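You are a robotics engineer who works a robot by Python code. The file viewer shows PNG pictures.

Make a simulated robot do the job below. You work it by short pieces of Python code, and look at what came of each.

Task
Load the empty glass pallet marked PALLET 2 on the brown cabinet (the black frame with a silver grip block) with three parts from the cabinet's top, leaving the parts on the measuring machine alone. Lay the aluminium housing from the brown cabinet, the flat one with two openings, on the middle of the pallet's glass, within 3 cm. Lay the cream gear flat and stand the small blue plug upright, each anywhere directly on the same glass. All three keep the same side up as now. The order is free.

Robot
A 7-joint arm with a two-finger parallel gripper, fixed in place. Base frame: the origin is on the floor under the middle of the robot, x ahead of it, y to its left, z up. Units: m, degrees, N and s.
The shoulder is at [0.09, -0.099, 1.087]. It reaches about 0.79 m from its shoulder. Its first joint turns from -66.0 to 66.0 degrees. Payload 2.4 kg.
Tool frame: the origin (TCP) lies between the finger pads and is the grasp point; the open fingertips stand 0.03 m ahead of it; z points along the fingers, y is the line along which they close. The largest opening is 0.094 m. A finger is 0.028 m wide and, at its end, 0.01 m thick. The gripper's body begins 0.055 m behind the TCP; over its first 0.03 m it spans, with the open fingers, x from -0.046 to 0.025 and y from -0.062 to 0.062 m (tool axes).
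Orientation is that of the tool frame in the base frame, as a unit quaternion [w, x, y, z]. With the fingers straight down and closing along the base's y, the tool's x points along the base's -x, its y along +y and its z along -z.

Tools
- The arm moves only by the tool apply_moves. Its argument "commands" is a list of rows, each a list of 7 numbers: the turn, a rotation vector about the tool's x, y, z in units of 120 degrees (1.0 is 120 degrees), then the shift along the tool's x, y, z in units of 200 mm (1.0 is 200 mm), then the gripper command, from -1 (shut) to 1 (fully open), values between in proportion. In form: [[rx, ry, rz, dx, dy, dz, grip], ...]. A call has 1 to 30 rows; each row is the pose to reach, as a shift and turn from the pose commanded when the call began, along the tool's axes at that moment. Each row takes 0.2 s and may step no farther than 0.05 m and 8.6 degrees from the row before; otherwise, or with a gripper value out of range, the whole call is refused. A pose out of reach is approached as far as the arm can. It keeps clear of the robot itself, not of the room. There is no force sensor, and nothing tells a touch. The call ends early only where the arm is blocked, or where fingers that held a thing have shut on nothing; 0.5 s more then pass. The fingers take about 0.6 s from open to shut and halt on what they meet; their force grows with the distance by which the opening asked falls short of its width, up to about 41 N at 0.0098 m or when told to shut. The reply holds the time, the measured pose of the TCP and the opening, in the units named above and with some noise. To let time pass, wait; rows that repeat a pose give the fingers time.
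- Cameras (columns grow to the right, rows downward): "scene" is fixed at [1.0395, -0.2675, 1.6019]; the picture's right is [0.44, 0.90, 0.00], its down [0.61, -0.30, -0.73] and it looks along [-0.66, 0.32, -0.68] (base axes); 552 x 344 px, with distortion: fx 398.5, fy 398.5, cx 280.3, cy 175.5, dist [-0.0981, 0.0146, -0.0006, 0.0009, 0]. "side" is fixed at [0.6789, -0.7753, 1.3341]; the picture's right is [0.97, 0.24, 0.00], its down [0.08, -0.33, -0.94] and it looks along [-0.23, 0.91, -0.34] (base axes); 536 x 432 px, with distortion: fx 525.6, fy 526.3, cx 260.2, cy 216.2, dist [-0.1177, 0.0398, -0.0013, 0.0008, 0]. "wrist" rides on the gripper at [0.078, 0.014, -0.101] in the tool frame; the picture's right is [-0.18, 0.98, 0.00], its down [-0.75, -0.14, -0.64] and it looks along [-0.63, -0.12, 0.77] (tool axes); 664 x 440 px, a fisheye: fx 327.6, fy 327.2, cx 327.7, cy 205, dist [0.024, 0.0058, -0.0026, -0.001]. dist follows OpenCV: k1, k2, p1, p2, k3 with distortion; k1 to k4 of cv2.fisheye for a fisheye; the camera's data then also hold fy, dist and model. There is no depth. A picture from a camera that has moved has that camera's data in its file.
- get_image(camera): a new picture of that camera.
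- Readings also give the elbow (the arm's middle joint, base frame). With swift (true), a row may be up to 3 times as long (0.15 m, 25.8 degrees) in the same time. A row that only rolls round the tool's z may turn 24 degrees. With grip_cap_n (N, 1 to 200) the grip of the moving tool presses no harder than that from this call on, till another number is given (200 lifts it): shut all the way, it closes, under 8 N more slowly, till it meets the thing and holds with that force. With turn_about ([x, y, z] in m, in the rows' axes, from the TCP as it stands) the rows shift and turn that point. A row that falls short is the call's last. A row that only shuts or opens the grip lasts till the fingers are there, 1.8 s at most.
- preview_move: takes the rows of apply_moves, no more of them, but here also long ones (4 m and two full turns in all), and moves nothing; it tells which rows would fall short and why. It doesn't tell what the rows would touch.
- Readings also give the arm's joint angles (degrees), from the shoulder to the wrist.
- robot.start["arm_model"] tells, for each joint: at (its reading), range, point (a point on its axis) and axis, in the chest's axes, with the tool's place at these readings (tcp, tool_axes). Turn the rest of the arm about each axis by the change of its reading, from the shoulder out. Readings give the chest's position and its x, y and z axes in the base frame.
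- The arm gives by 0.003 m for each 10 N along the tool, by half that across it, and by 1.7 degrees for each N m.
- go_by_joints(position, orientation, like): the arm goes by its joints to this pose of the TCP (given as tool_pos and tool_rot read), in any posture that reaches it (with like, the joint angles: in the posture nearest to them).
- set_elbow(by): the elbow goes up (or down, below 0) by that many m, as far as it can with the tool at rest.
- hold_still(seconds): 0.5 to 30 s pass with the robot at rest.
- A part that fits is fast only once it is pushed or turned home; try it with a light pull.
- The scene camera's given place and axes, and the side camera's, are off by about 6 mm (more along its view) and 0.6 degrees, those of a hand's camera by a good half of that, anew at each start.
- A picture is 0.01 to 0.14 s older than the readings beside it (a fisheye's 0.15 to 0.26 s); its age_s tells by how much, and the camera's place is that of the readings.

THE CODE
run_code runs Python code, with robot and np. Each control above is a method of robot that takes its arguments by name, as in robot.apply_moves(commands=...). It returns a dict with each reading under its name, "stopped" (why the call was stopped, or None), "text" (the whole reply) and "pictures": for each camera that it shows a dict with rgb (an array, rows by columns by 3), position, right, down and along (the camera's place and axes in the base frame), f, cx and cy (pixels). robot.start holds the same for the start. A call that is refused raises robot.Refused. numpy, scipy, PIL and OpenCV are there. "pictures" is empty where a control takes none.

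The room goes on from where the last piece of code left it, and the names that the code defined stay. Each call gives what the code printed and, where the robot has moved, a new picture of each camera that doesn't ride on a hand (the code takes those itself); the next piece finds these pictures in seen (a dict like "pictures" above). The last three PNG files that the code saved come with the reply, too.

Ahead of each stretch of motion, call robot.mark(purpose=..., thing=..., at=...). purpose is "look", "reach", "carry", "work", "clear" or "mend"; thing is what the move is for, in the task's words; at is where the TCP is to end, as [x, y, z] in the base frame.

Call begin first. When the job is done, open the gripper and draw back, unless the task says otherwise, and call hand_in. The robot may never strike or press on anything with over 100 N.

Request:
begin()

```text
The code runs in /workdir/runs/start0.
time: 0.0
tool_pos: [0.3143, -0.1352, 1.2471]
tool_rot: [0.0, 0.0, 1.0, -0.001]
grip_width: 0.0942
joint angles: [47.9, -38.6, -13.2, 101.0, 0.0, 92.1, -9.4]
elbow: [0.0487, -0.0908, 1.4099]
chest position: [0.0003, -0.0009, 1.12]
chest axes: [[1.0, 0.0, 0.0], [0.0, 1.0, 0.0], [0.0, 0.0, 1.0]]
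at 0 s; pictures: scene, side
```

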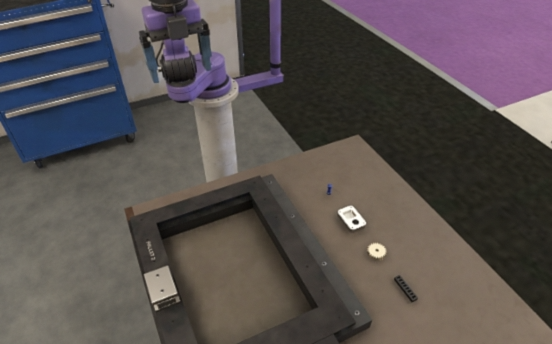

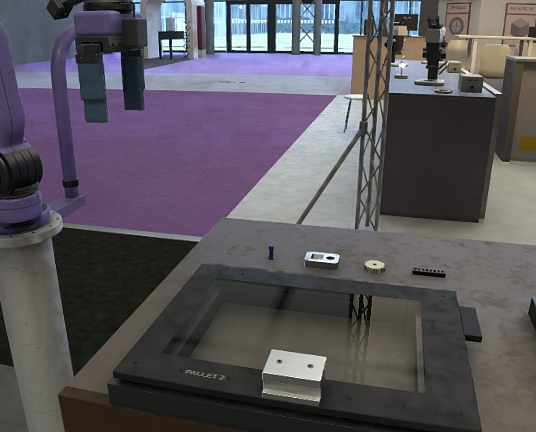

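```python
from PIL import Image
import cv2
print(robot.start.keys())
print(robot.start['arm_model'])
P=robot.start['pictures']
for k,v in P.items():
    print(k,{a:b for a,b in v.items() if a!='rgb'})
w=robot.get_image(camera='wrist')
print(w['text'])
W0=w['pictures']['wrist']
print({a:b for a,b in W0.items() if a!='rgb'})
def save(rgb,name,box=None,s=2):
    im=Image.fromarray(np.asarray(rgb).astype(np.uint8))
    if box: im=im.crop(box)
    im=im.resize((int(im.width*s),int(im.height*s)),Image.BICUBIC); im.save(name)
save(W0['rgb'],'w.png',s=2)
save(P['scene']['rgb'],'sc.png',(110,140,450,344),4)
save(P['side']['rgb'],'si.png',(90,220,536,432),3)
```

```text
dict_keys(['stopped', 'text', 'time', 'tool_pos', 'tool_rot', 'grip_width', 'joint angles', 'elbow', 'chest position', 'chest axes', 'pictures', 'arm_model'])
{'at': [47.94, -38.56, -13.17, 101.04, 0.03, 92.09, -9.38], 'range': [[-64.0, 64.0], [-129.0, 129.0], [-84.0, 118.0], [2.0, 147.0], [-164.0, 164.0], [-115.0, 115.0], [-172.0, 172.0]], 'point': [[0.0, 0.0, -0.113], [0.0898, -0.0995, -0.033], [0.0898, -0.0995, 0.0], [0.0498, -0.0929, 0.2896], [0.1336, -0.1067, 0.3193], [0.3138, -0.1365, 0.326], [0.3139, -0.1365, 0.263]], 'axis': [[0.0, 0.0, -1.0], [0.0, 0.0, -1.0], [0.163, 0.9866, 0.0], [0.163, 0.9866, 0.0], [0.9859, -0.1629, 0.0371], [0.163, 0.9866, 0.0005], [0.0006, 0.0004, -1.0]], 'slides': [False, False, False, False, False, False, False], 'tcp': [0.314, -0.1364, 0.128], 'tool_axes': [[-1.0, 0.0, -0.0006], [0.0, 1.0, 0.0004], [0.0006, 0.0004, -1.0]]}
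scene {'position': array([ 1.0395, -0.2675,  1.6019]), 'right': array([0.437 , 0.8994, 0.    ]), 'down': array([ 0.6142, -0.2984, -0.7306]), 'along': array([-0.6571,  0.3193, -0.6828]), 'f': 398.5, 'cx': 280.3, 'cy': 175.5, 'fy': 398.5, 'dist': array([-0.0981,  0.0146, -0.0006,  0.0009,  0.    ]), 'model': 'radial', 'age_s': 0.057}
wrist {'position': array([ 0.2352, -0.1226,  1.3489]), 'right': array([1.846e-01, 9.828e-01, 4.000e-04]), 'down': array([ 0.7523, -0.1415,  0.6435]), 'along': array([ 0.6325, -0.1185, -0.7655]), 'f': 327.6, 'cx': 327.7, 'cy': 205.0, 'fy': 327.2, 'dist': array([ 0.024 ,  0.0058, -0.0026, -0.001 ]), 'model': 'fisheye', 'age_s': 0.175}
side {'position': array([ 0.6789, -0.7753,  1.3341]), 'right': array([0.9696, 0.2446, 0.    ]), 'down': array([ 0.0841, -0.3336, -0.939 ]), 'along': array([-0.2296,  0.9104, -0.344 ]), 'f': 525.6, 'cx': 260.2, 'cy': 216.2, 'fy': 526.3, 'dist': array([-0.1177,  0.0398, -0.0013,  0.0008,  0.    ]), 'model': 'radial', 'age_s': 0.117}
taken
{'position': array([ 0.2352, -0.1226,  1.3489]), 'right': array([1.846e-01, 9.828e-01, 4.000e-04]), 'down': array([ 0.7523, -0.1415,  0.6435]), 'along': array([ 0.6325, -0.1185, -0.7655]), 'f': 327.6, 'cx': 327.7, 'cy': 205.0, 'fy': 327.2, 'dist': array([ 0.024 ,  0.0058, -0.0026, -0.001 ]), 'model': 'fisheye', 'age_s': 0.175}
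at 0 s; pictures: w.png, sc.png, si.png
```

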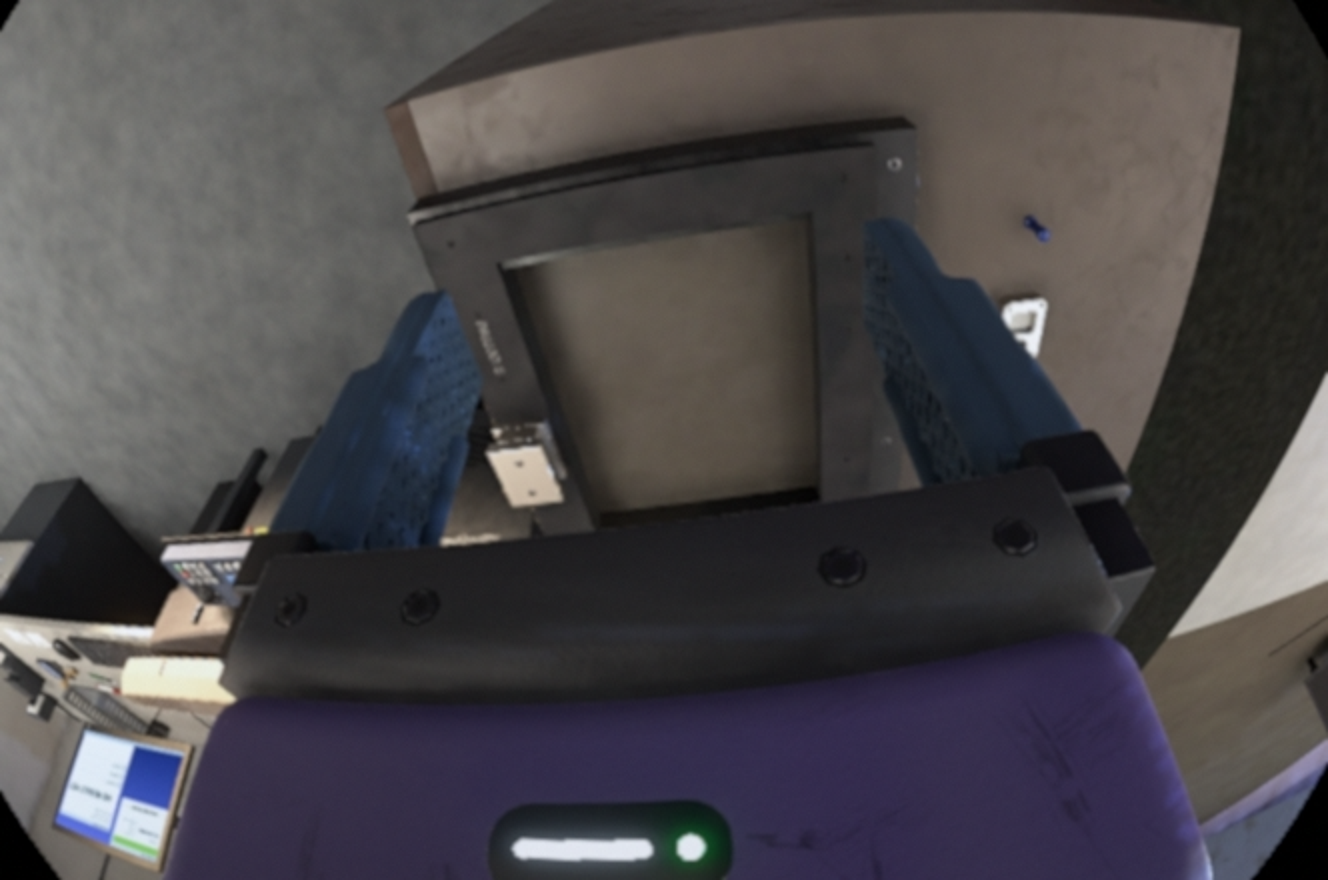

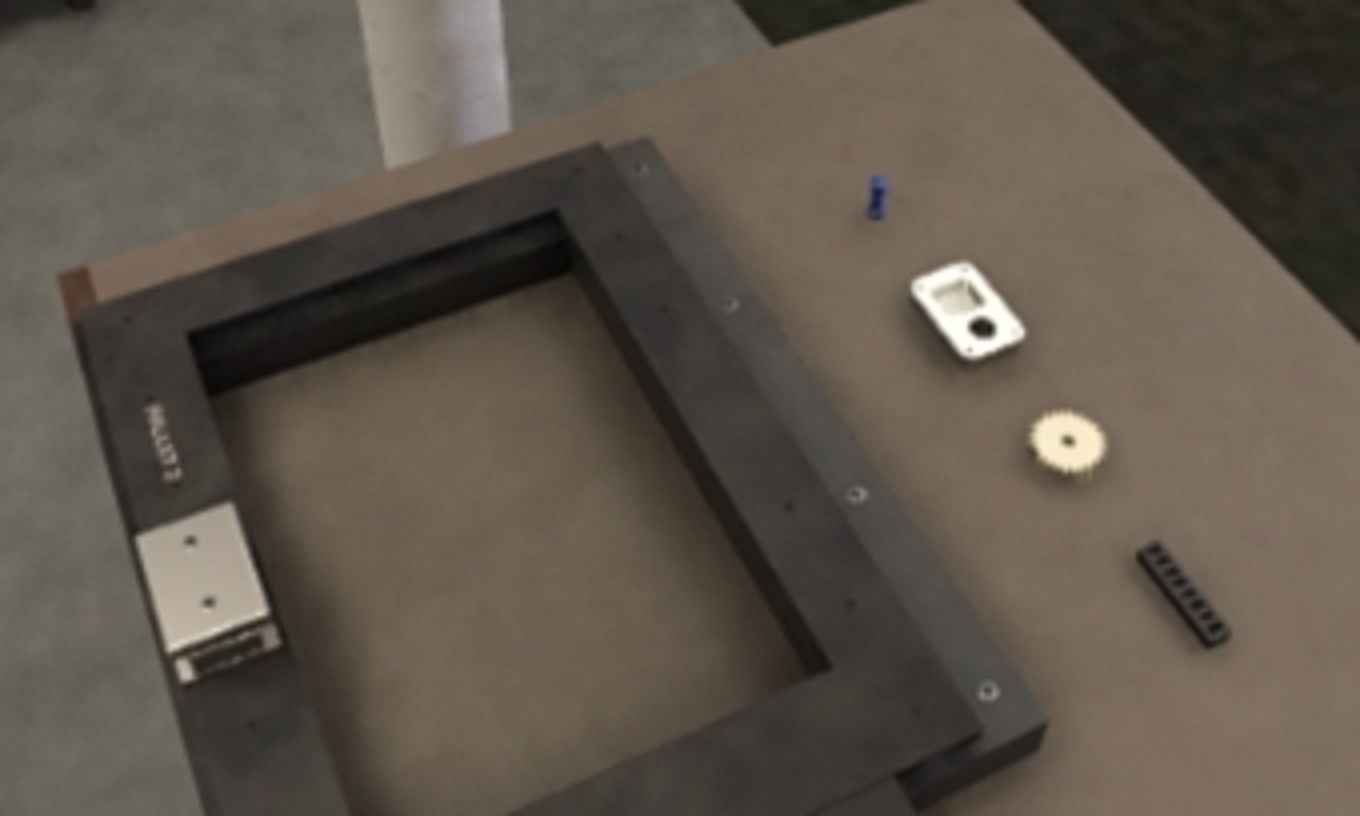

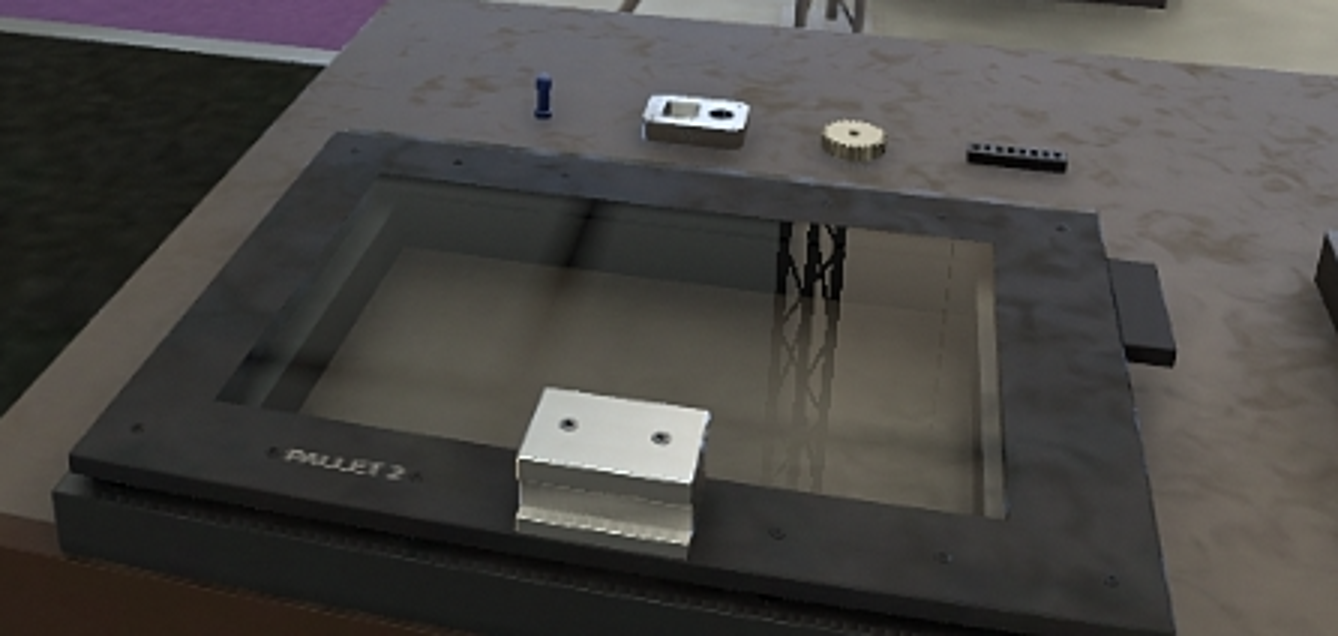

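```python
def avg(cam,n=8):
    L=[robot.get_image(camera=cam)['pictures'][cam] for _ in range(n)]
    d=dict(L[-1]); d['rgb']=np.mean([l['rgb'].astype(float) for l in L],0)
    for k in ['position','right','down','along']: d[k]=np.mean([l[k] for l in L],0)
    return d
S0=avg('scene');D0=avg('side');W0=avg('wrist')
def Kof(c): return np.array([[c['f'],0,c['cx']],[0,c['fy'],c['cy']],[0,0,1.]])
def Rof(c): return np.stack([c['right'],c['down'],c['along']],1)
def ray(c,uv):
    p=np.array(uv,float).reshape(1,1,2)
    if c['model']=='fisheye': n=cv2.fisheye.undistortPoints(p,Kof(c),np.array(c['dist'])).ravel()
    else: n=cv2.undistortPoints(p,Kof(c),np.array(c['dist'])).ravel()
    d=Rof(c)@np.array([n[0],n[1],1]); return d/np.linalg.norm(d)
def proj(c,X):
    X=np.atleast_2d(X).astype(float); Y=(X-c['position'])@Rof(c)
    if c['model']=='fisheye': p=cv2.fisheye.projectPoints(Y.reshape(-1,1,3),np.zeros(3),np.zeros(3),Kof(c),np.array(c['dist']))[0]
    else: p=cv2.projectPoints(Y,np.zeros(3),np.zeros(3),Kof(c),np.array(c['dist']))[0]
    return p.reshape(-1,2)
def tri(obs):
    A=np.zeros((3,3));b=np.zeros(3)
    for c,uv in obs:
        d=ray(c,uv);M=np.eye(3)-np.outer(d,d);A+=M;b+=M@c['position']
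    X=np.linalg.solve(A,b)
    return X,[np.round(proj(c,X)[0]-uv,1) for c,uv in obs]
def onz(c,uv,z):
    d=ray(c,uv);return c['position']+d*(z-c['position'][2])/d[2]
from PIL import ImageDraw
def zoom(c,name,box,s,gamma=1.0,pts=None,step=10):
    a=np.clip(np.asarray(c['rgb'],float)/255,0,1)**gamma*255
    im=Image.fromarray(a.astype(np.uint8)).crop(box)
    im=im.resize((im.width*s,im.height*s),Image.BICUBIC)
    d=ImageDraw.Draw(im)
    for u in range((box[0]//step+1)*step,box[2],step):
        x=(u-box[0]+.5)*s; d.line([x,0,x,7],fill='yellow'); d.text((x+2,7),str(u),fill='yellow')
    for v in range((box[1]//step+1)*step,box[3],step):
        y=(v-box[1]+.5)*s; d.line([0,y,7,y],fill='yellow'); d.text((9,y-5),str(v),fill='yellow')
    if pts is not None:
        for u,v in pts:
            x=(u-box[0]+.5)*s;y=(v-box[1]+.5)*s;d.ellipse([x-2,y-2,x+2,y+2],fill='red')
    im.save(name)
zoom(S0,'sc.png',(115,160,425,344),5,0.6,step=20)
zoom(D0,'si.png',(95,235,495,432),4,0.6,step=20)
zoom(W0,'w.png',(185,40,545,280),4,0.6,step=20)
print(robot.hold_still.__doc__)
```

```text
None
at 0 s; pictures: sc.png, si.png, w.png
```

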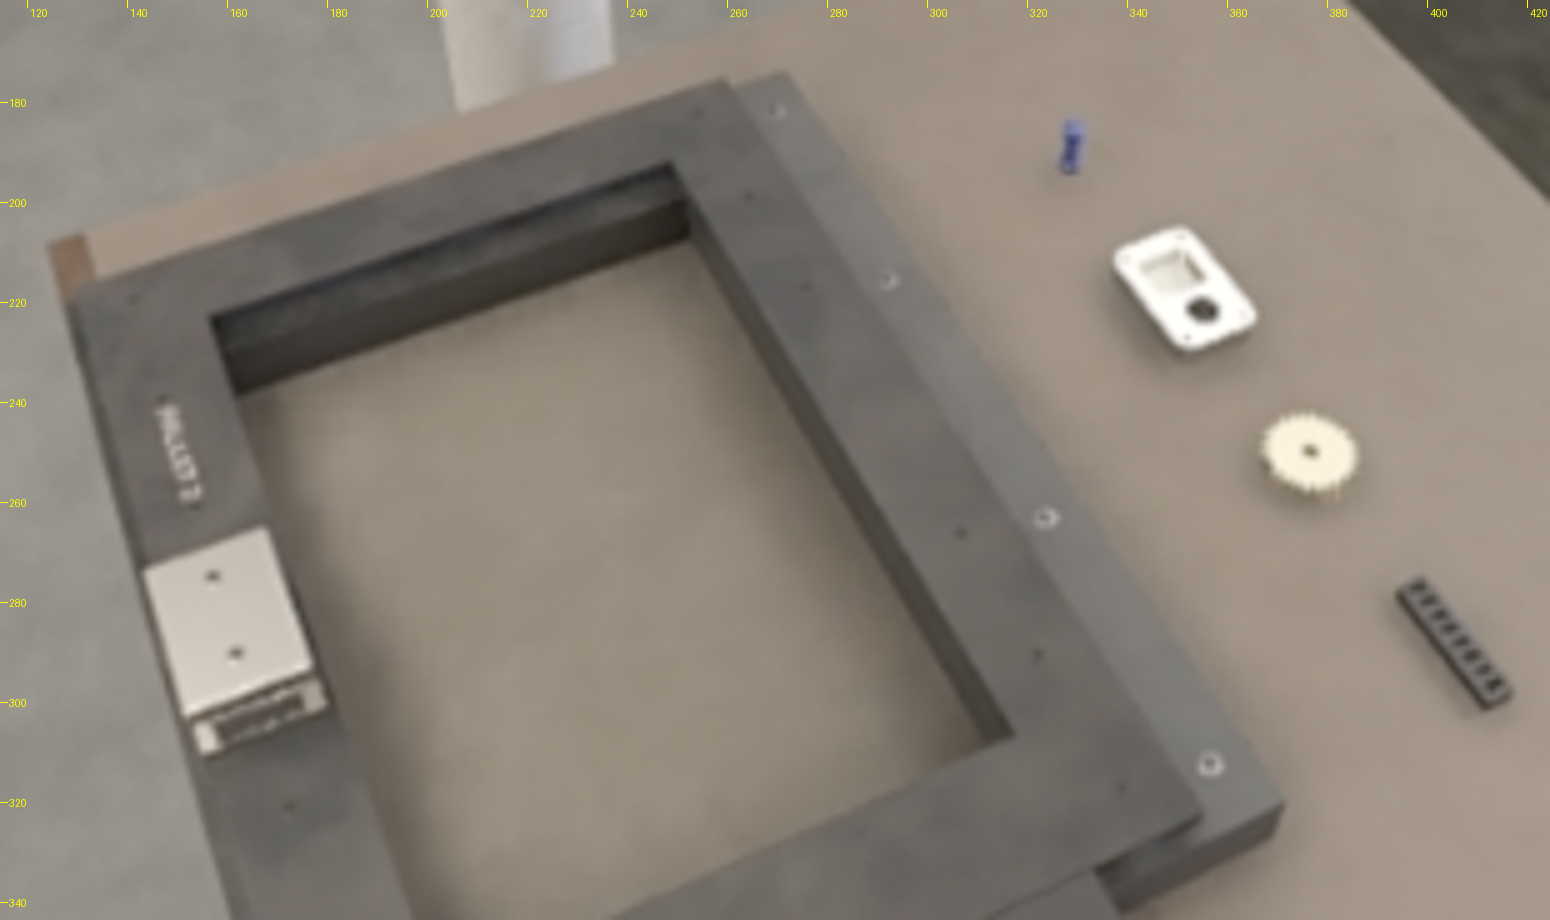

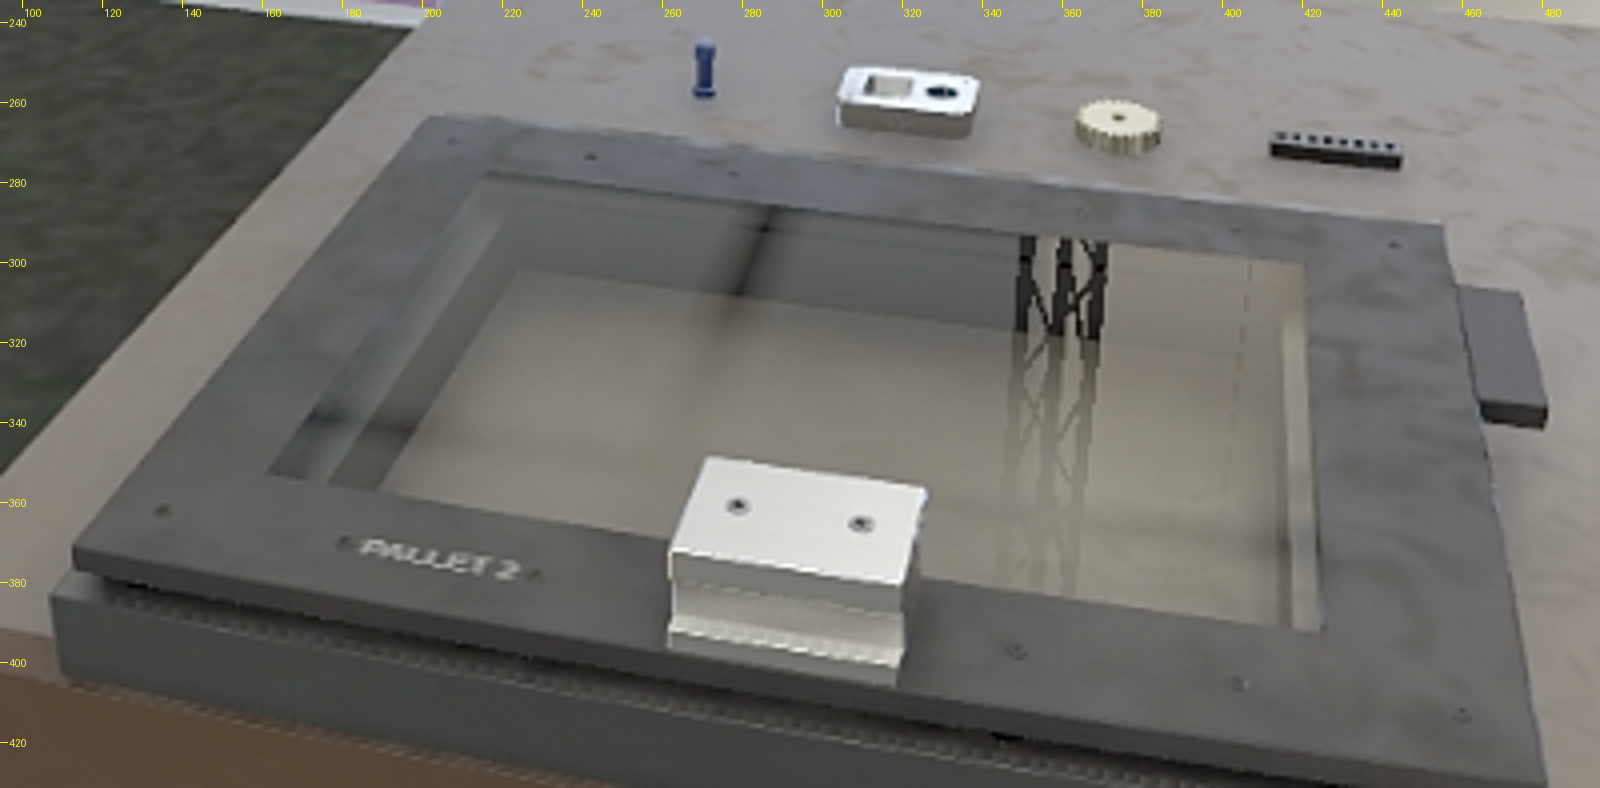

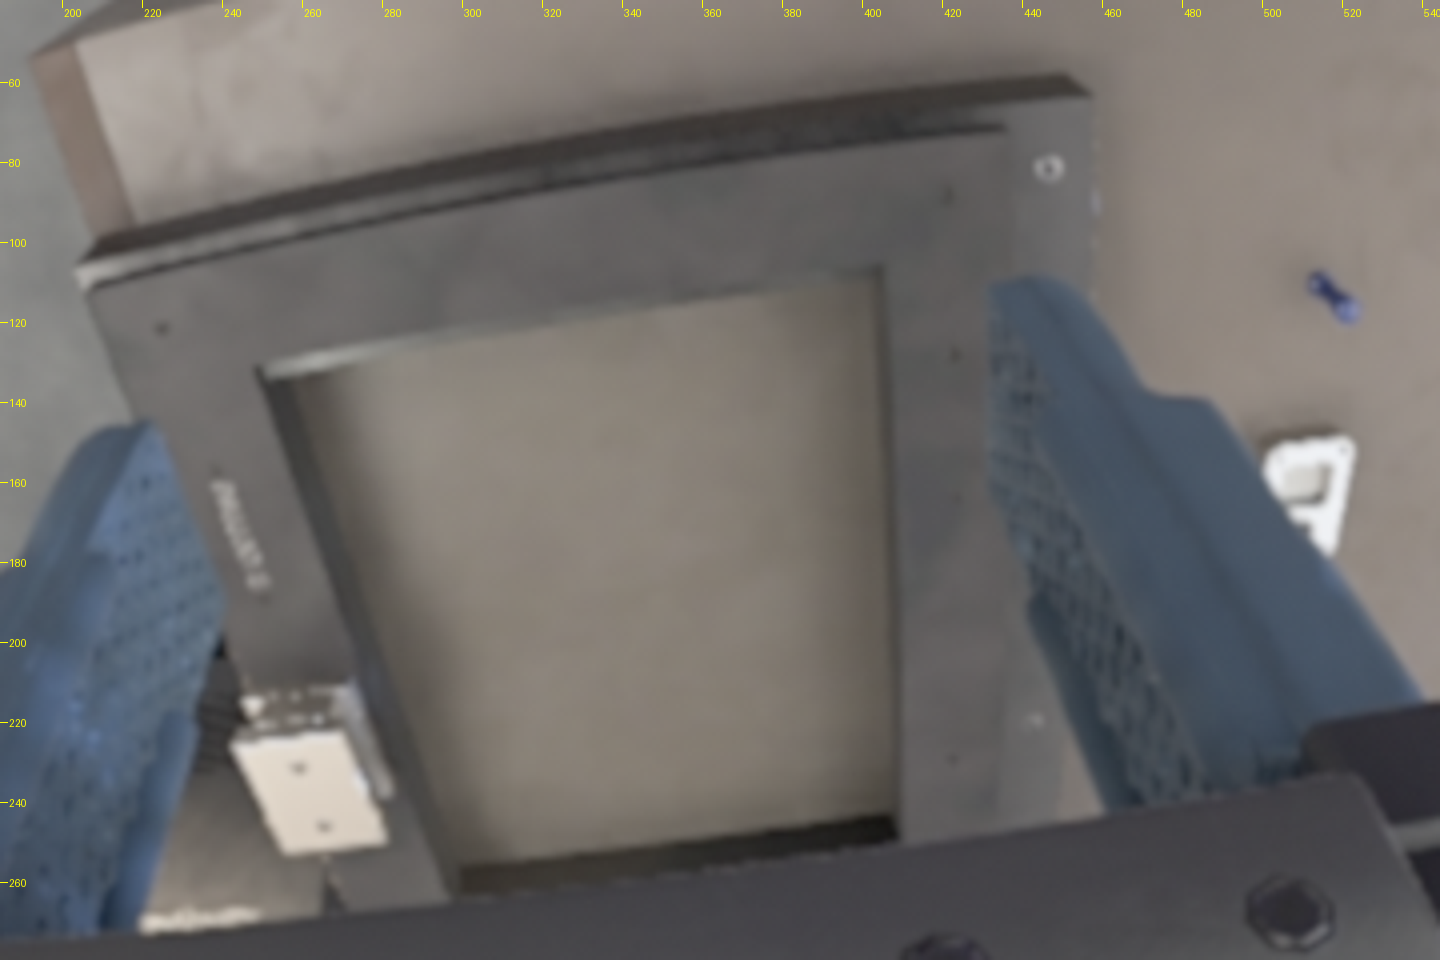

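```python
from scipy.optimize import least_squares
from scipy.spatial.transform import Rotation as Rot
def Z(box,s): return lambda x,y:np.array([box[0]+x/s-.5,box[1]+y/s-.5])
s_=Z((115,160),5);d_=Z((95,235),4);w_=Z((185,40),4)
obs={
'A':dict(S=s_(133,299),D=d_(162,511),W0=w_(162,328)),
'B':dict(S=s_(697,113),D=d_(452,140),W0=w_(948,195)),
'C':dict(S=s_(749,197),D=d_(590,156),W0=w_(955,355)),
'D':dict(S=s_(806,286),D=d_(733,174)),
'E':dict(S=s_(961,533),W0=w_(953,758)),
'F':dict(S=s_(1037,655),D=d_(1238,230)),
'G':dict(S=s_(1122,787),D=d_(1395,244)),
'b1':dict(S=s_(213,576),D=d_(738,505),W0=w_(299,768)),
'b2':dict(S=s_(236,653),D=d_(861,523),W0=w_(324,826)),
'H':dict(S=s_(289,806),D=d_(1015,651)),
'i1':dict(S=s_(210,316),D=d_(267,473),W0=w_(256,366)),
'i2':dict(S=s_(672,160),D=d_(487,171),W0=w_(884,264)),
'i3':dict(S=s_(1015,735),D=d_(1303,264)),
'plugtop':dict(S=s_(1073,127),D=d_(705,44),W0=w_(1348,312)),
'hhole':dict(S=s_(1203,309),D=d_(941,92)),
'gear':dict(S=s_(1310,451),D=d_(1118,118)),
'r1':dict(S=s_(776,110),W0=w_(1048,167)),
'r3':dict(S=s_(1046,517),W0=w_(1036,719)),
}
cams=dict(S=S0,D=D0,W0=W0)
def adj(c,p):
    d=dict(c);R=Rof(c);d['position']=c['position']+R@p[:3]
    R2=R@Rot.from_rotvec(p[3:]).as_matrix()
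    d['right'],d['down'],d['along']=R2.T;return d
def BA(obs,cams,extra=None,verbose=True):
    names=list(obs)
    X0=np.array([tri([(cams[k],uv) for k,uv in obs[n].items()])[0] for n in names])
    def getc(x): return {k:adj(c,x[{'S':0,'D':6,'W':12}[k[0]]:][:6]) for k,c in cams.items()}
    sig=np.array([.004,.004,.007,*[np.radians(.4)]*3]*2+[.002,.002,.003,*[np.radians(.25)]*3])
    def res(x):
        C=getc(x);X=x[18:].reshape(-1,3);r=[x[:18]/sig]
        for k in C:
            idx=[i for i,n in enumerate(names) if k in obs[n]]
            if idx: r.append(((proj(C[k],X[idx])-np.array([obs[names[i]][k] for i in idx]))/0.4).ravel())
        if extra: r.append(extra(dict(zip(names,X)),C))
        return np.concatenate(r)
    o=least_squares(res,np.r_[np.zeros(18),X0.ravel()],x_scale=0.001,loss='soft_l1',f_scale=2)
    C=getc(o.x);X=dict(zip(names,o.x[18:].reshape(-1,3)))
    cov=np.linalg.inv(o.jac.T@o.jac);sd=np.sqrt(np.diag(cov))[18:].reshape(-1,3)
    if verbose:
        print(np.round(o.x[:18]/sig,2))
        for i,n in enumerate(names): print(n,X[n].round(4),(sd[i]*1000).round(1),{k:np.round(proj(C[k],X[n])[0]-uv,1).tolist() for k,uv in obs[n].items()})
    return C,X,o.x[:18]
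def extra(X,C):
    z=np.array([X[k][2] for k in 'ABCDEFGH']);return (z-z.mean())/0.0003
C,X,cp=BA(obs,cams,extra)
zoom(S0,'sc.png',(315,175,395,265),12,1,step=10)
zoom(D0,'si.png',(260,238,392,280),12,1,step=10)
```

```text
[-0.4  -0.76 -0.12 -0.39  0.03 -0.09 -0.42  0.66 -0.59 -0.21  0.18 -0.04
  0.46  0.23  0.39 -0.66  0.46 -0.69]
A [ 0.3978 -0.297   0.9431] [2.3 2.5 3.4] {'S': [0.2, 0.1], 'D': [0.0, -0.0], 'W0': [-0.1, -0.0]}
B [ 0.3981 -0.0269  0.9431] [2.5 2.7 3.4] {'S': [0.2, 0.1], 'D': [0.2, 0.0], 'W0': [-0.1, -0.2]}
C [ 0.4586 -0.0268  0.9431] [2.5 2.7 3.4] {'S': [0.2, -0.1], 'D': [0.1, 0.0], 'W0': [-0.2, -0.2]}
D [ 0.519  -0.0273  0.943 ] [2.6 2.8 3.4] {'S': [-0.0, 0.3], 'D': [-0.1, -0.3]}
E [ 0.6599 -0.0274  0.943 ] [3.1 2.8 3.4] {'S': [-0.2, -0.1], 'W0': [0.1, 0.2]}
F [ 0.7207 -0.0279  0.943 ] [3.2 2.8 3.4] {'S': [-0.1, 0.2], 'D': [-0.0, -0.3]}
G [ 0.7804 -0.0271  0.9431] [3.4 2.9 3.4] {'S': [0.1, 0.0], 'D': [-0.1, 0.1]}
b1 [ 0.579  -0.2971  0.9787] [2.5 2.5 3.2] {'S': [-0.1, 0.0], 'D': [-0.0, 0.0], 'W0': [0.1, 0.0]}
b2 [ 0.614  -0.2974  0.9788] [2.5 2.5 3.2] {'S': [-0.1, -0.1], 'D': [-0.0, 0.1], 'W0': [0.2, 0.1]}
H [ 0.6591 -0.2974  0.943 ] [2.7 2.5 3.4] {'S': [-0.1, 0.0], 'D': [-0.0, -0.1]}
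i1 [ 0.4204 -0.2685  0.9421] [2.3 2.4 3.4] {'S': [-0.2, -0.1], 'D': [-0.0, 0.1], 'W0': [0.2, 0.1]}
i2 [ 0.4209 -0.0498  0.9426] [2.5 2.6 3.5] {'S': [-0.0, 0.0], 'D': [-0.1, 0.0], 'W0': [0.0, 0.1]}
i3 [ 0.7451 -0.051   0.943 ] [3.2 2.8 3.5] {'S': [-0.0, -0.2], 'D': [0.1, 0.1]}
plugtop [0.4685 0.1406 0.9245] [2.8 3.6 3.7] {'S': [0.1, 0.0], 'D': [-0.1, 0.0], 'W0': [-0.0, 0.0]}
hhole [0.585  0.1408 0.9116] [3.1 3.8 3.8] {'S': [-0.0, -0.0], 'D': [0.0, 0.0]}
gear [0.6694 0.1407 0.9072] [3.3 3.8 3.8] {'S': [-0.0, -0.1], 'D': [0.1, 0.1]}
r1 [0.398  0.0131 0.928 ] [2.6 2.9 3.8] {'S': [-0.3, 0.2], 'W0': [0.2, 0.0]}
r3 [0.659  0.0145 0.9262] [3.1 3.  3.7] {'S': [0.4, -0.2], 'W0': [-0.4, -0.1]}
at 0 s; pictures: sc.png, si.png
```

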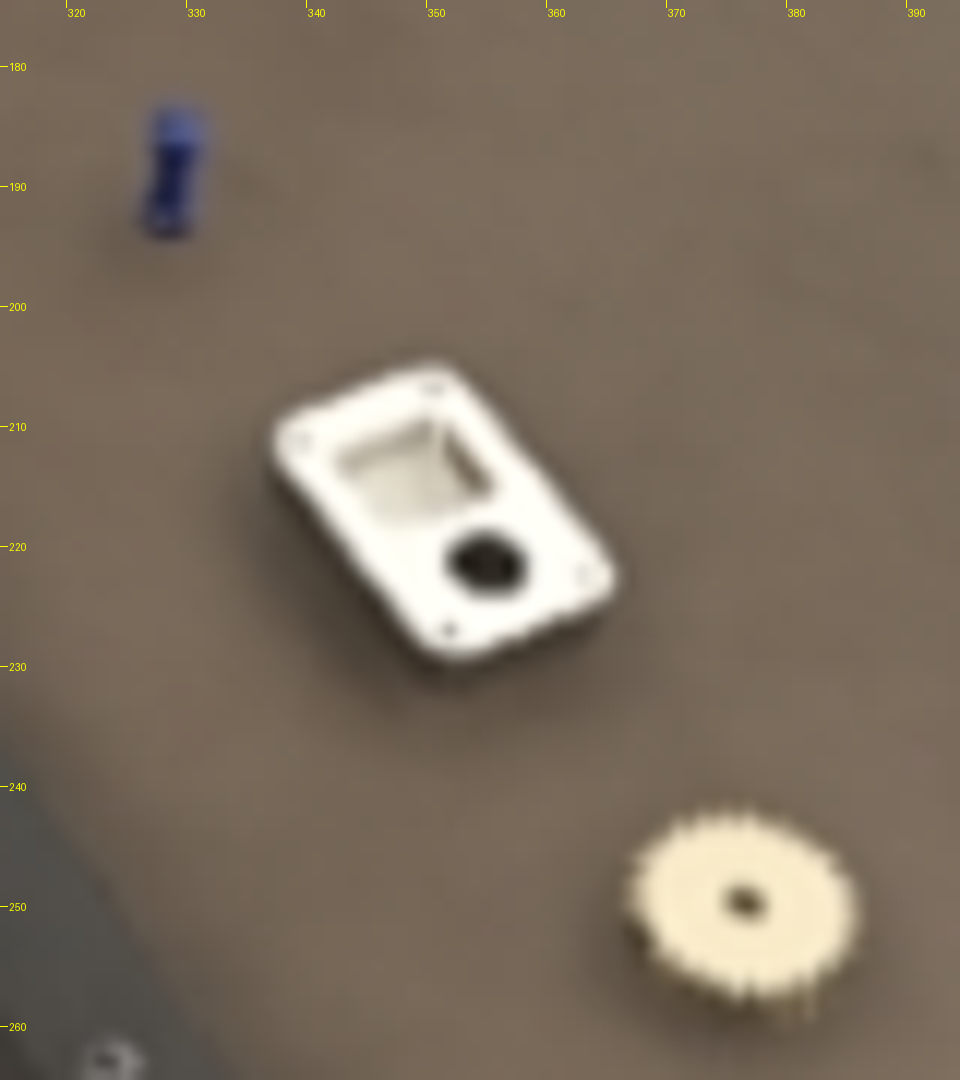

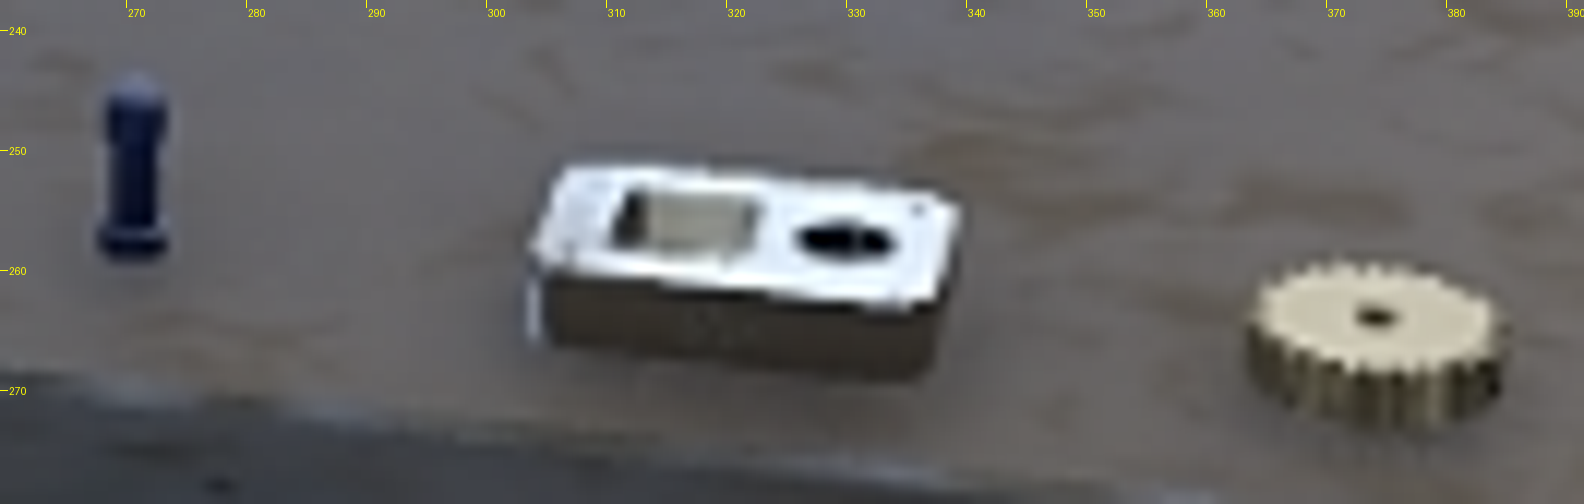

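```python
s2=Z((315,175),12);d2=Z((260,238),12)
S,D=C['S'],C['D']
for p in [(301,441),(433,388),(586,574),(449,630)]: print('hole',onz(S,s2(*p),.9116).round(4))
for p in [(280,465),(420,645),(465,378),(605,548),(300,410),(410,367),(490,652),(595,608)]: print('edge',onz(S,s2(*p),.9116).round(4))
for p in [(628,890),(858,915),(735,812),(755,997)]: print('gear',onz(S,s2(*p),.9072).round(4))
def ony(c,uv,y):
    d=ray(c,uv);return c['position']+d*(y-c['position'][1])/d[1]
print('housing',ony(D,d2(730,288),.121),ony(D,d2(728,364),.121))
print('gear',ony(D,d2(1380,371),.1212),ony(D,d2(1378,428),.1212),ony(D,d2(1248,320),.1407),ony(D,d2(1505,330),.1407))
for p in [(137,90),(105,115),(168,115),(110,190),(160,190),(97,243),(168,243),(132,250)]: print('plug',ony(D,d2(*p),.1406).round(4))
print(ony(D,d2(132,263),.135))
print('i4',onz(D,d_(1323,632),.943))
zoom(D0,'si.png',(150,265,300,365),9,.55,step=10)
zoom(D0,'si2.png',(330,280,490,410),8,.7,step=10)
zoom(S0,'sc.png',(145,180,275,250),10,.5,step=10)
```

```text
hole [0.5434 0.1252 0.9116]
hole [0.543  0.1559 0.9116]
hole [0.5959 0.1559 0.9116]
hole [0.5959 0.125  0.9116]
edge [0.5469 0.1183 0.9116]
edge [0.5965 0.1182 0.9116]
edge [0.5436 0.1631 0.9116]
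edge [0.5922 0.1629 0.9116]
edge [0.5365 0.1293 0.9116]
edge [0.5363 0.1549 0.9116]
edge [0.6037 0.129  0.9116]
edge [0.6036 0.1527 0.9116]
gear [0.6581 0.1234 0.9072]
gear [0.6812 0.1573 0.9072]
gear [0.6523 0.151  0.9072]
gear [0.6874 0.1302 0.9072]
housing [0.5696772  0.121      0.91045506] [0.56992515 0.121      0.89722892]
gear [0.67115551 0.1212     0.90748293] [0.67162631 0.1212     0.89773417] [0.64978121 0.1407     0.90481556] [0.68972313 0.1407     0.9075138 ]
plug [0.4691 0.1406 0.9256]
plug [0.4638 0.1406 0.9206]
plug [0.4744 0.1406 0.9218]
plug [0.4647 0.1406 0.9073]
plug [0.4731 0.1406 0.9083]
plug [0.4626 0.1406 0.8975]
plug [0.4746 0.1406 0.8989]
plug [0.4685 0.1406 0.8969]
[0.46982802 0.135      0.89726225]
i4 [ 0.74439006 -0.27006869  0.943     ]
at 0 s; pictures: si.png, si2.png, sc.png
```

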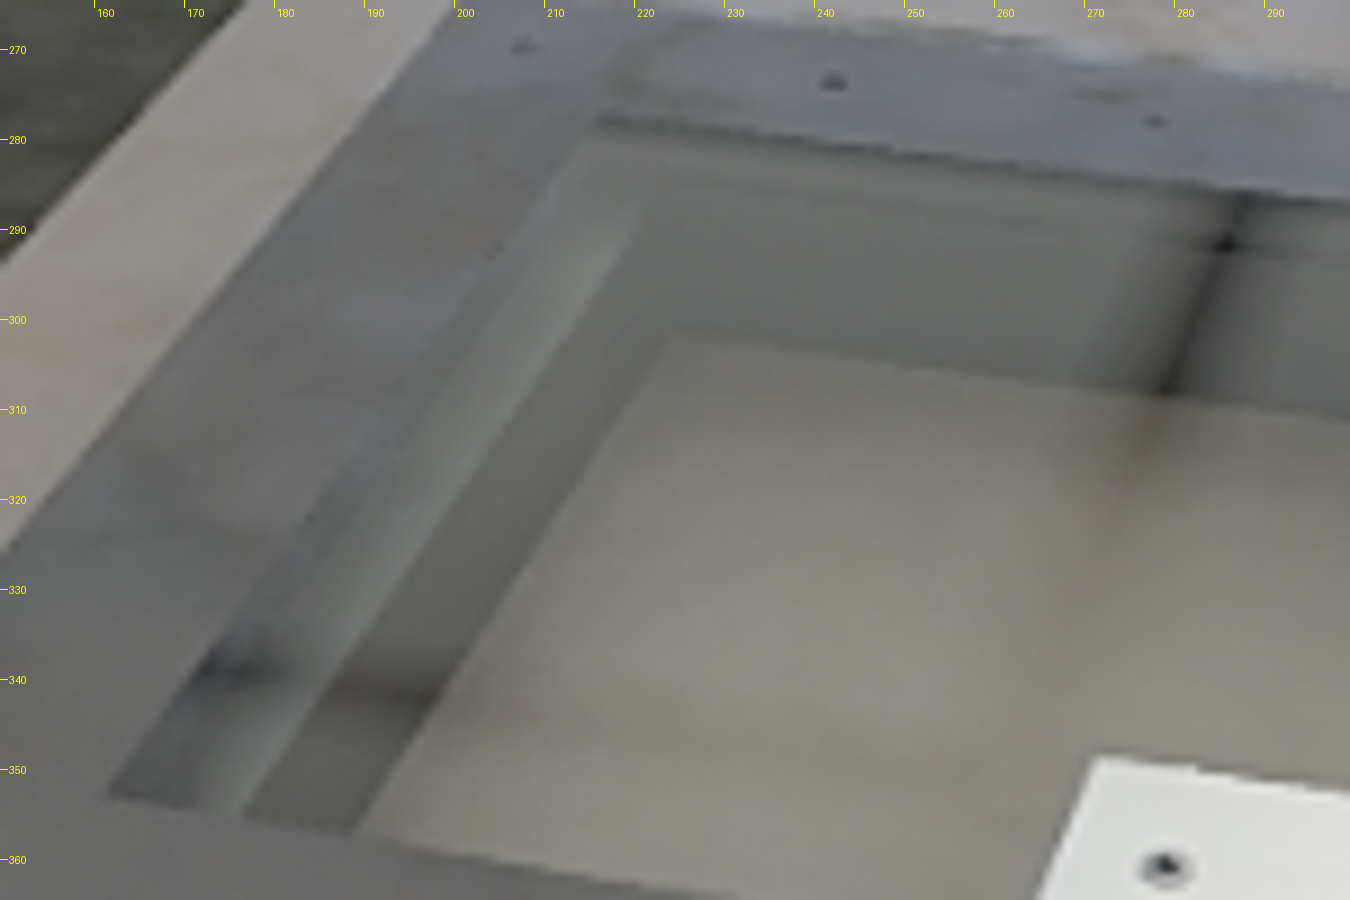

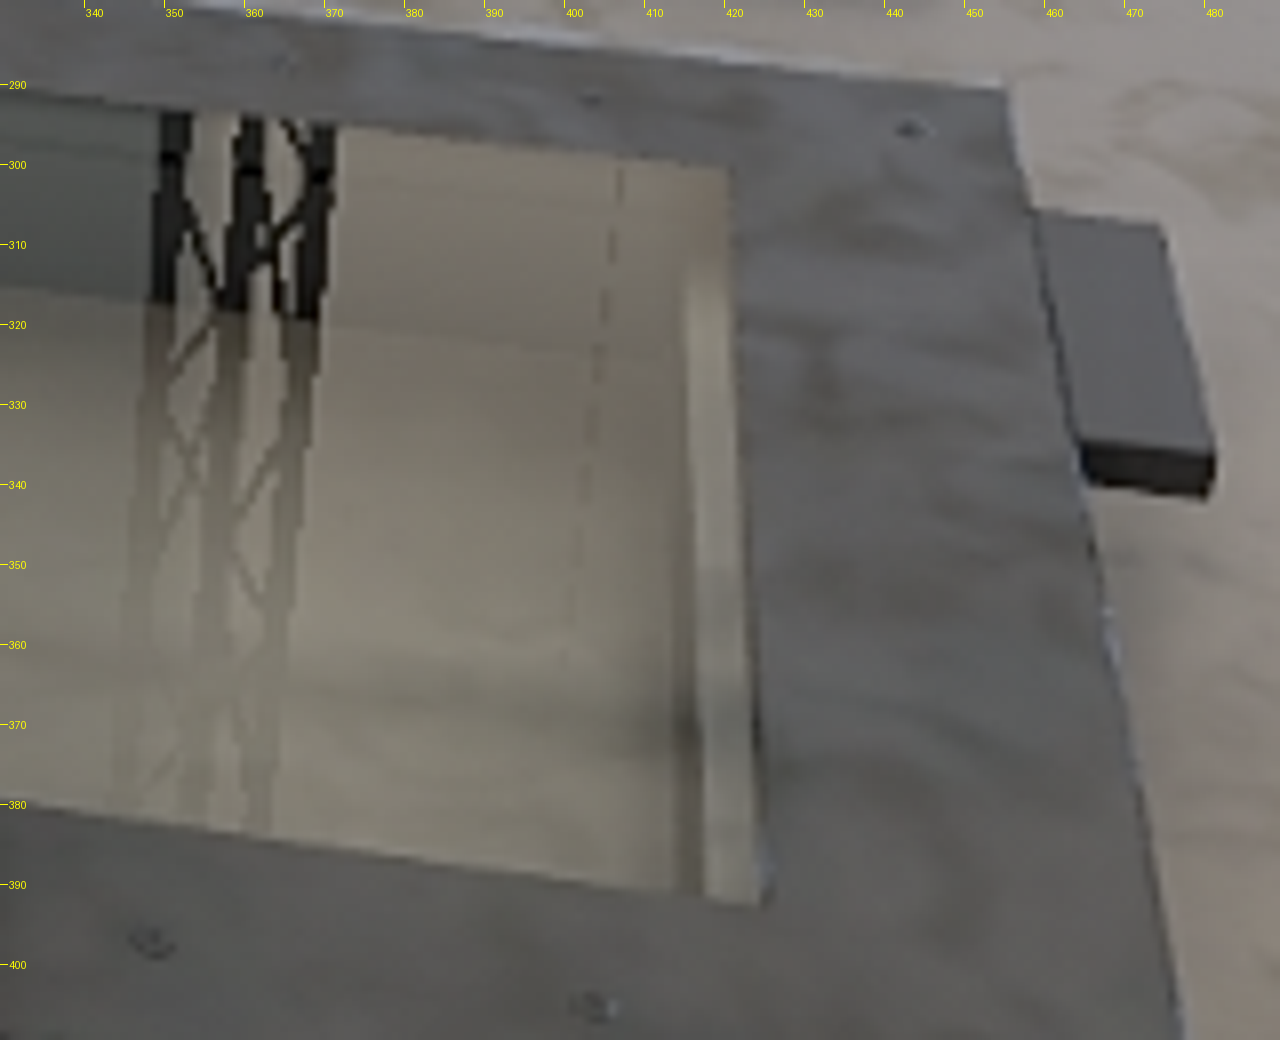

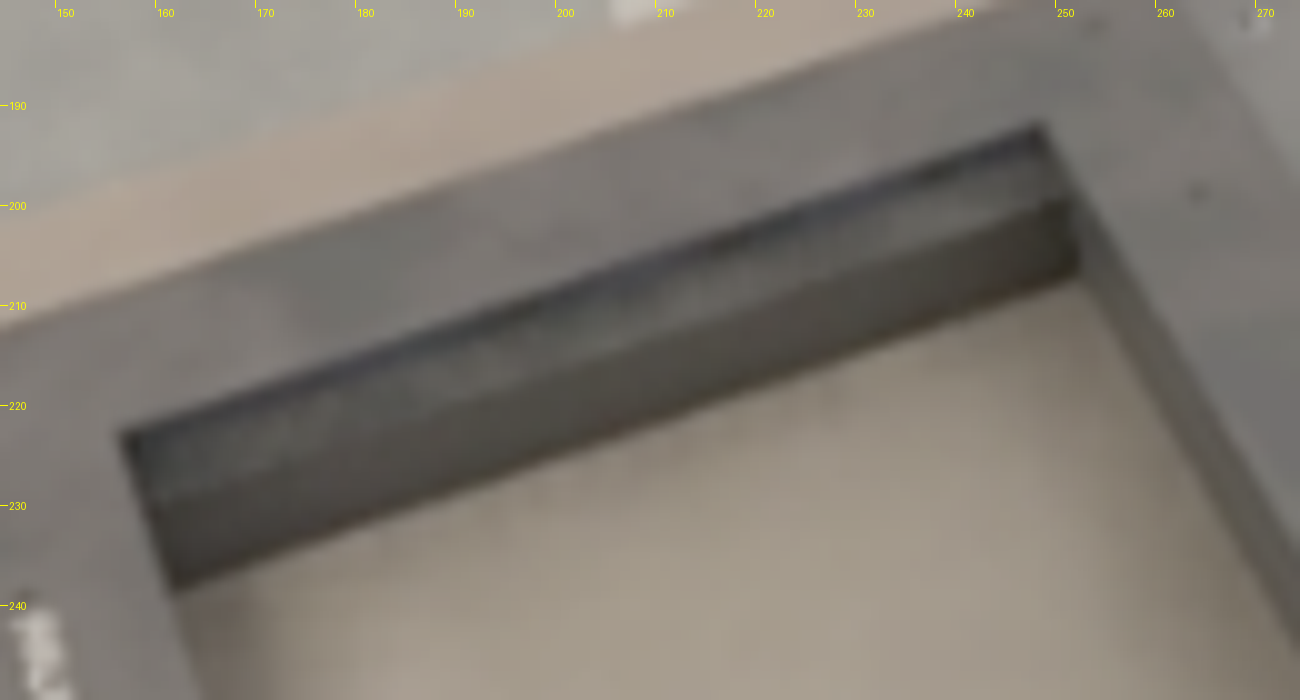

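```python
R0=np.diag([-1.,1,-1])
cmd=dict(p=np.array([0.314,-0.1362,1.2477]),R=R0.copy(),g=1.0)
def gw(w): return float(np.clip(w/0.094*2-1,-1,1))
def row(p,R,g):
    return [*(Rot.from_matrix(cmd['R'].T@R).as_rotvec(degrees=True)/120),*(cmd['R'].T@(np.array(p)-cmd['p'])/0.2),g]
from scipy.special import comb
def path(ctrl,R=None,g=None,vmax=0.042,nmin=3):
    Pn=np.array([cmd['p'],*ctrl],float);m=len(Pn)-1
    t=np.linspace(0,1,400)[:,None]
    B=sum(comb(m,i)*t**i*(1-t)**(m-i)*Pn[i] for i in range(m+1))
    s=np.r_[0,np.cumsum(np.linalg.norm(np.diff(B,axis=0),axis=1))];L=s[-1]
    R=cmd['R'] if R is None else R; g=cmd['g'] if g is None else g
    rv=Rot.from_matrix(cmd['R'].T@R).as_rotvec()
    n=int(max(nmin,np.ceil(1.5*L/vmax),np.ceil(1.5*np.degrees(np.linalg.norm(rv))/7.5)))
    n=min(n,30);out=[]
    for k in range(1,n+1):
        u=k/n;u=3*u*u-2*u**3
        p=np.array([np.interp(u*L,s,B[:,j]) for j in range(3)])
        out.append((p,cmd['R']@Rot.from_rotvec(rv*u).as_matrix(),cmd['g']+(g-cmd['g'])*u))
    return out
log=[]
def run(poses,**kw):
    r=robot.apply_moves(commands=[[float(x) for x in row(*q)] for q in poses],**kw)
    cmd['p'],cmd['R'],cmd['g']=poses[-1]
    log.append((dict(cmd),r))
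    print(r['text']);print('stopped',r['stopped'],'cmd',cmd['p'].round(4),'err mm',((np.array(r['tool_pos'])-cmd['p'])*1000).round(1))
    return r
for p in [(0.5696,0.1405,0.99),(0.5696,0.1405,0.93),(0.6694,0.1407,1.0),(0.6694,0.1407,0.93),(0.4685,0.1406,0.935),(0.583,-0.16,0.975),(0.67,-0.11,0.975),(0.48,-0.11,0.98)]:
    print(p,robot.preview_move(commands=[[float(x) for x in row(p,R0,1)]])['text'])
print([robot.get_image(camera='wrist')['pictures']['wrist']['position'] for _ in range(3)], w.keys())
```

```text
(0.5696, 0.1405, 0.99) every row is in reach
(0.5696, 0.1405, 0.93) every row is in reach
(0.6694, 0.1407, 1.0) every row is in reach
(0.6694, 0.1407, 0.93) every row is in reach
(0.4685, 0.1406, 0.935) every row is in reach
(0.583, -0.16, 0.975) every row is in reach
(0.67, -0.11, 0.975) every row is in reach
(0.48, -0.11, 0.98) every row is in reach
[array([ 0.2352, -0.1226,  1.3489]), array([ 0.2352, -0.1226,  1.3489]), array([ 0.2352, -0.1226,  1.3489])] dict_keys(['stopped', 'text', 'taken', 'pictures'])
at 0 s; pictures: scene, side
```

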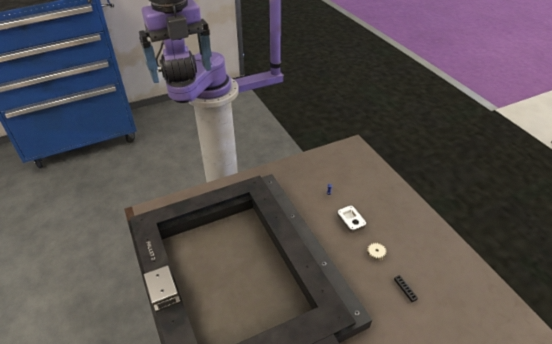

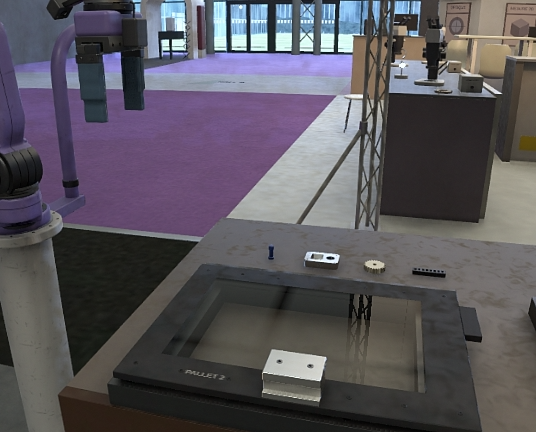

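```python
robot.mark(purpose='reach',thing='aluminium housing',at=[0.5696,0.1405,0.931])
r1=run(path([(0.5696,0.1405,1.2),(0.5696,0.1405,0.985)],g=gw(0.07)))
W1=avg('wrist');S1=avg('scene');D1=avg('side')
print(W1['position'],W1['along'],W1['right'])
W1a=adj(W1,cp[12:])
pts=np.array([[0.5434,0.1252,0.9116],[0.543,0.1559,0.9116],[0.5959,0.1559,0.9116],[0.5959,0.125,0.9116],X['hhole'],X['gear'],X['plugtop'],X['r3'],X['E'],X['D'],X['F'],X['G']])
zoom(W1,'w.png',(0,0,664,440),2,.8,pts=proj(W1a,pts),step=40)
tips=np.array([cmd['p']+[dx,dy,-0.03] for dx in(-.014,.014) for dy in (-.045,-.035,.035,.045)])
zoom(D1,'si.png',(260,150,392,280),8,.7,pts=proj(D,tips))
zoom(S1,'sc.png',(300,130,410,265),8,.7,pts=proj(S,tips))
```

```text
time: 4.3
tool_pos: [0.5694, 0.1416, 0.986]
tool_rot: [-0.001, 0.001, 1.0, -0.001]
grip_width: 0.0708
joint angles: [15.3, -37.1, 47.0, 74.0, 0.1, 59.2, 21.9]
elbow: [0.3425, 0.0505, 1.2993]
joints allow a turn about the tool's z of: [150.0, -190.0]
chest position: [0.0003, -0.0009, 1.12]
chest axes: [[1.0, 0.0, 0.0], [0.0, 1.0, 0.0], [0.0, 0.0, 1.0]]
stopped None cmd [0.5696 0.1405 0.985 ] err mm [-0.2  1.1  1. ]
[0.4917 0.1549 1.0868] [ 0.6282 -0.1194 -0.7689] [ 0.1852  0.9827 -0.0013]
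at 4 s; pictures: scene, side, w.png, si.png, sc.png
```

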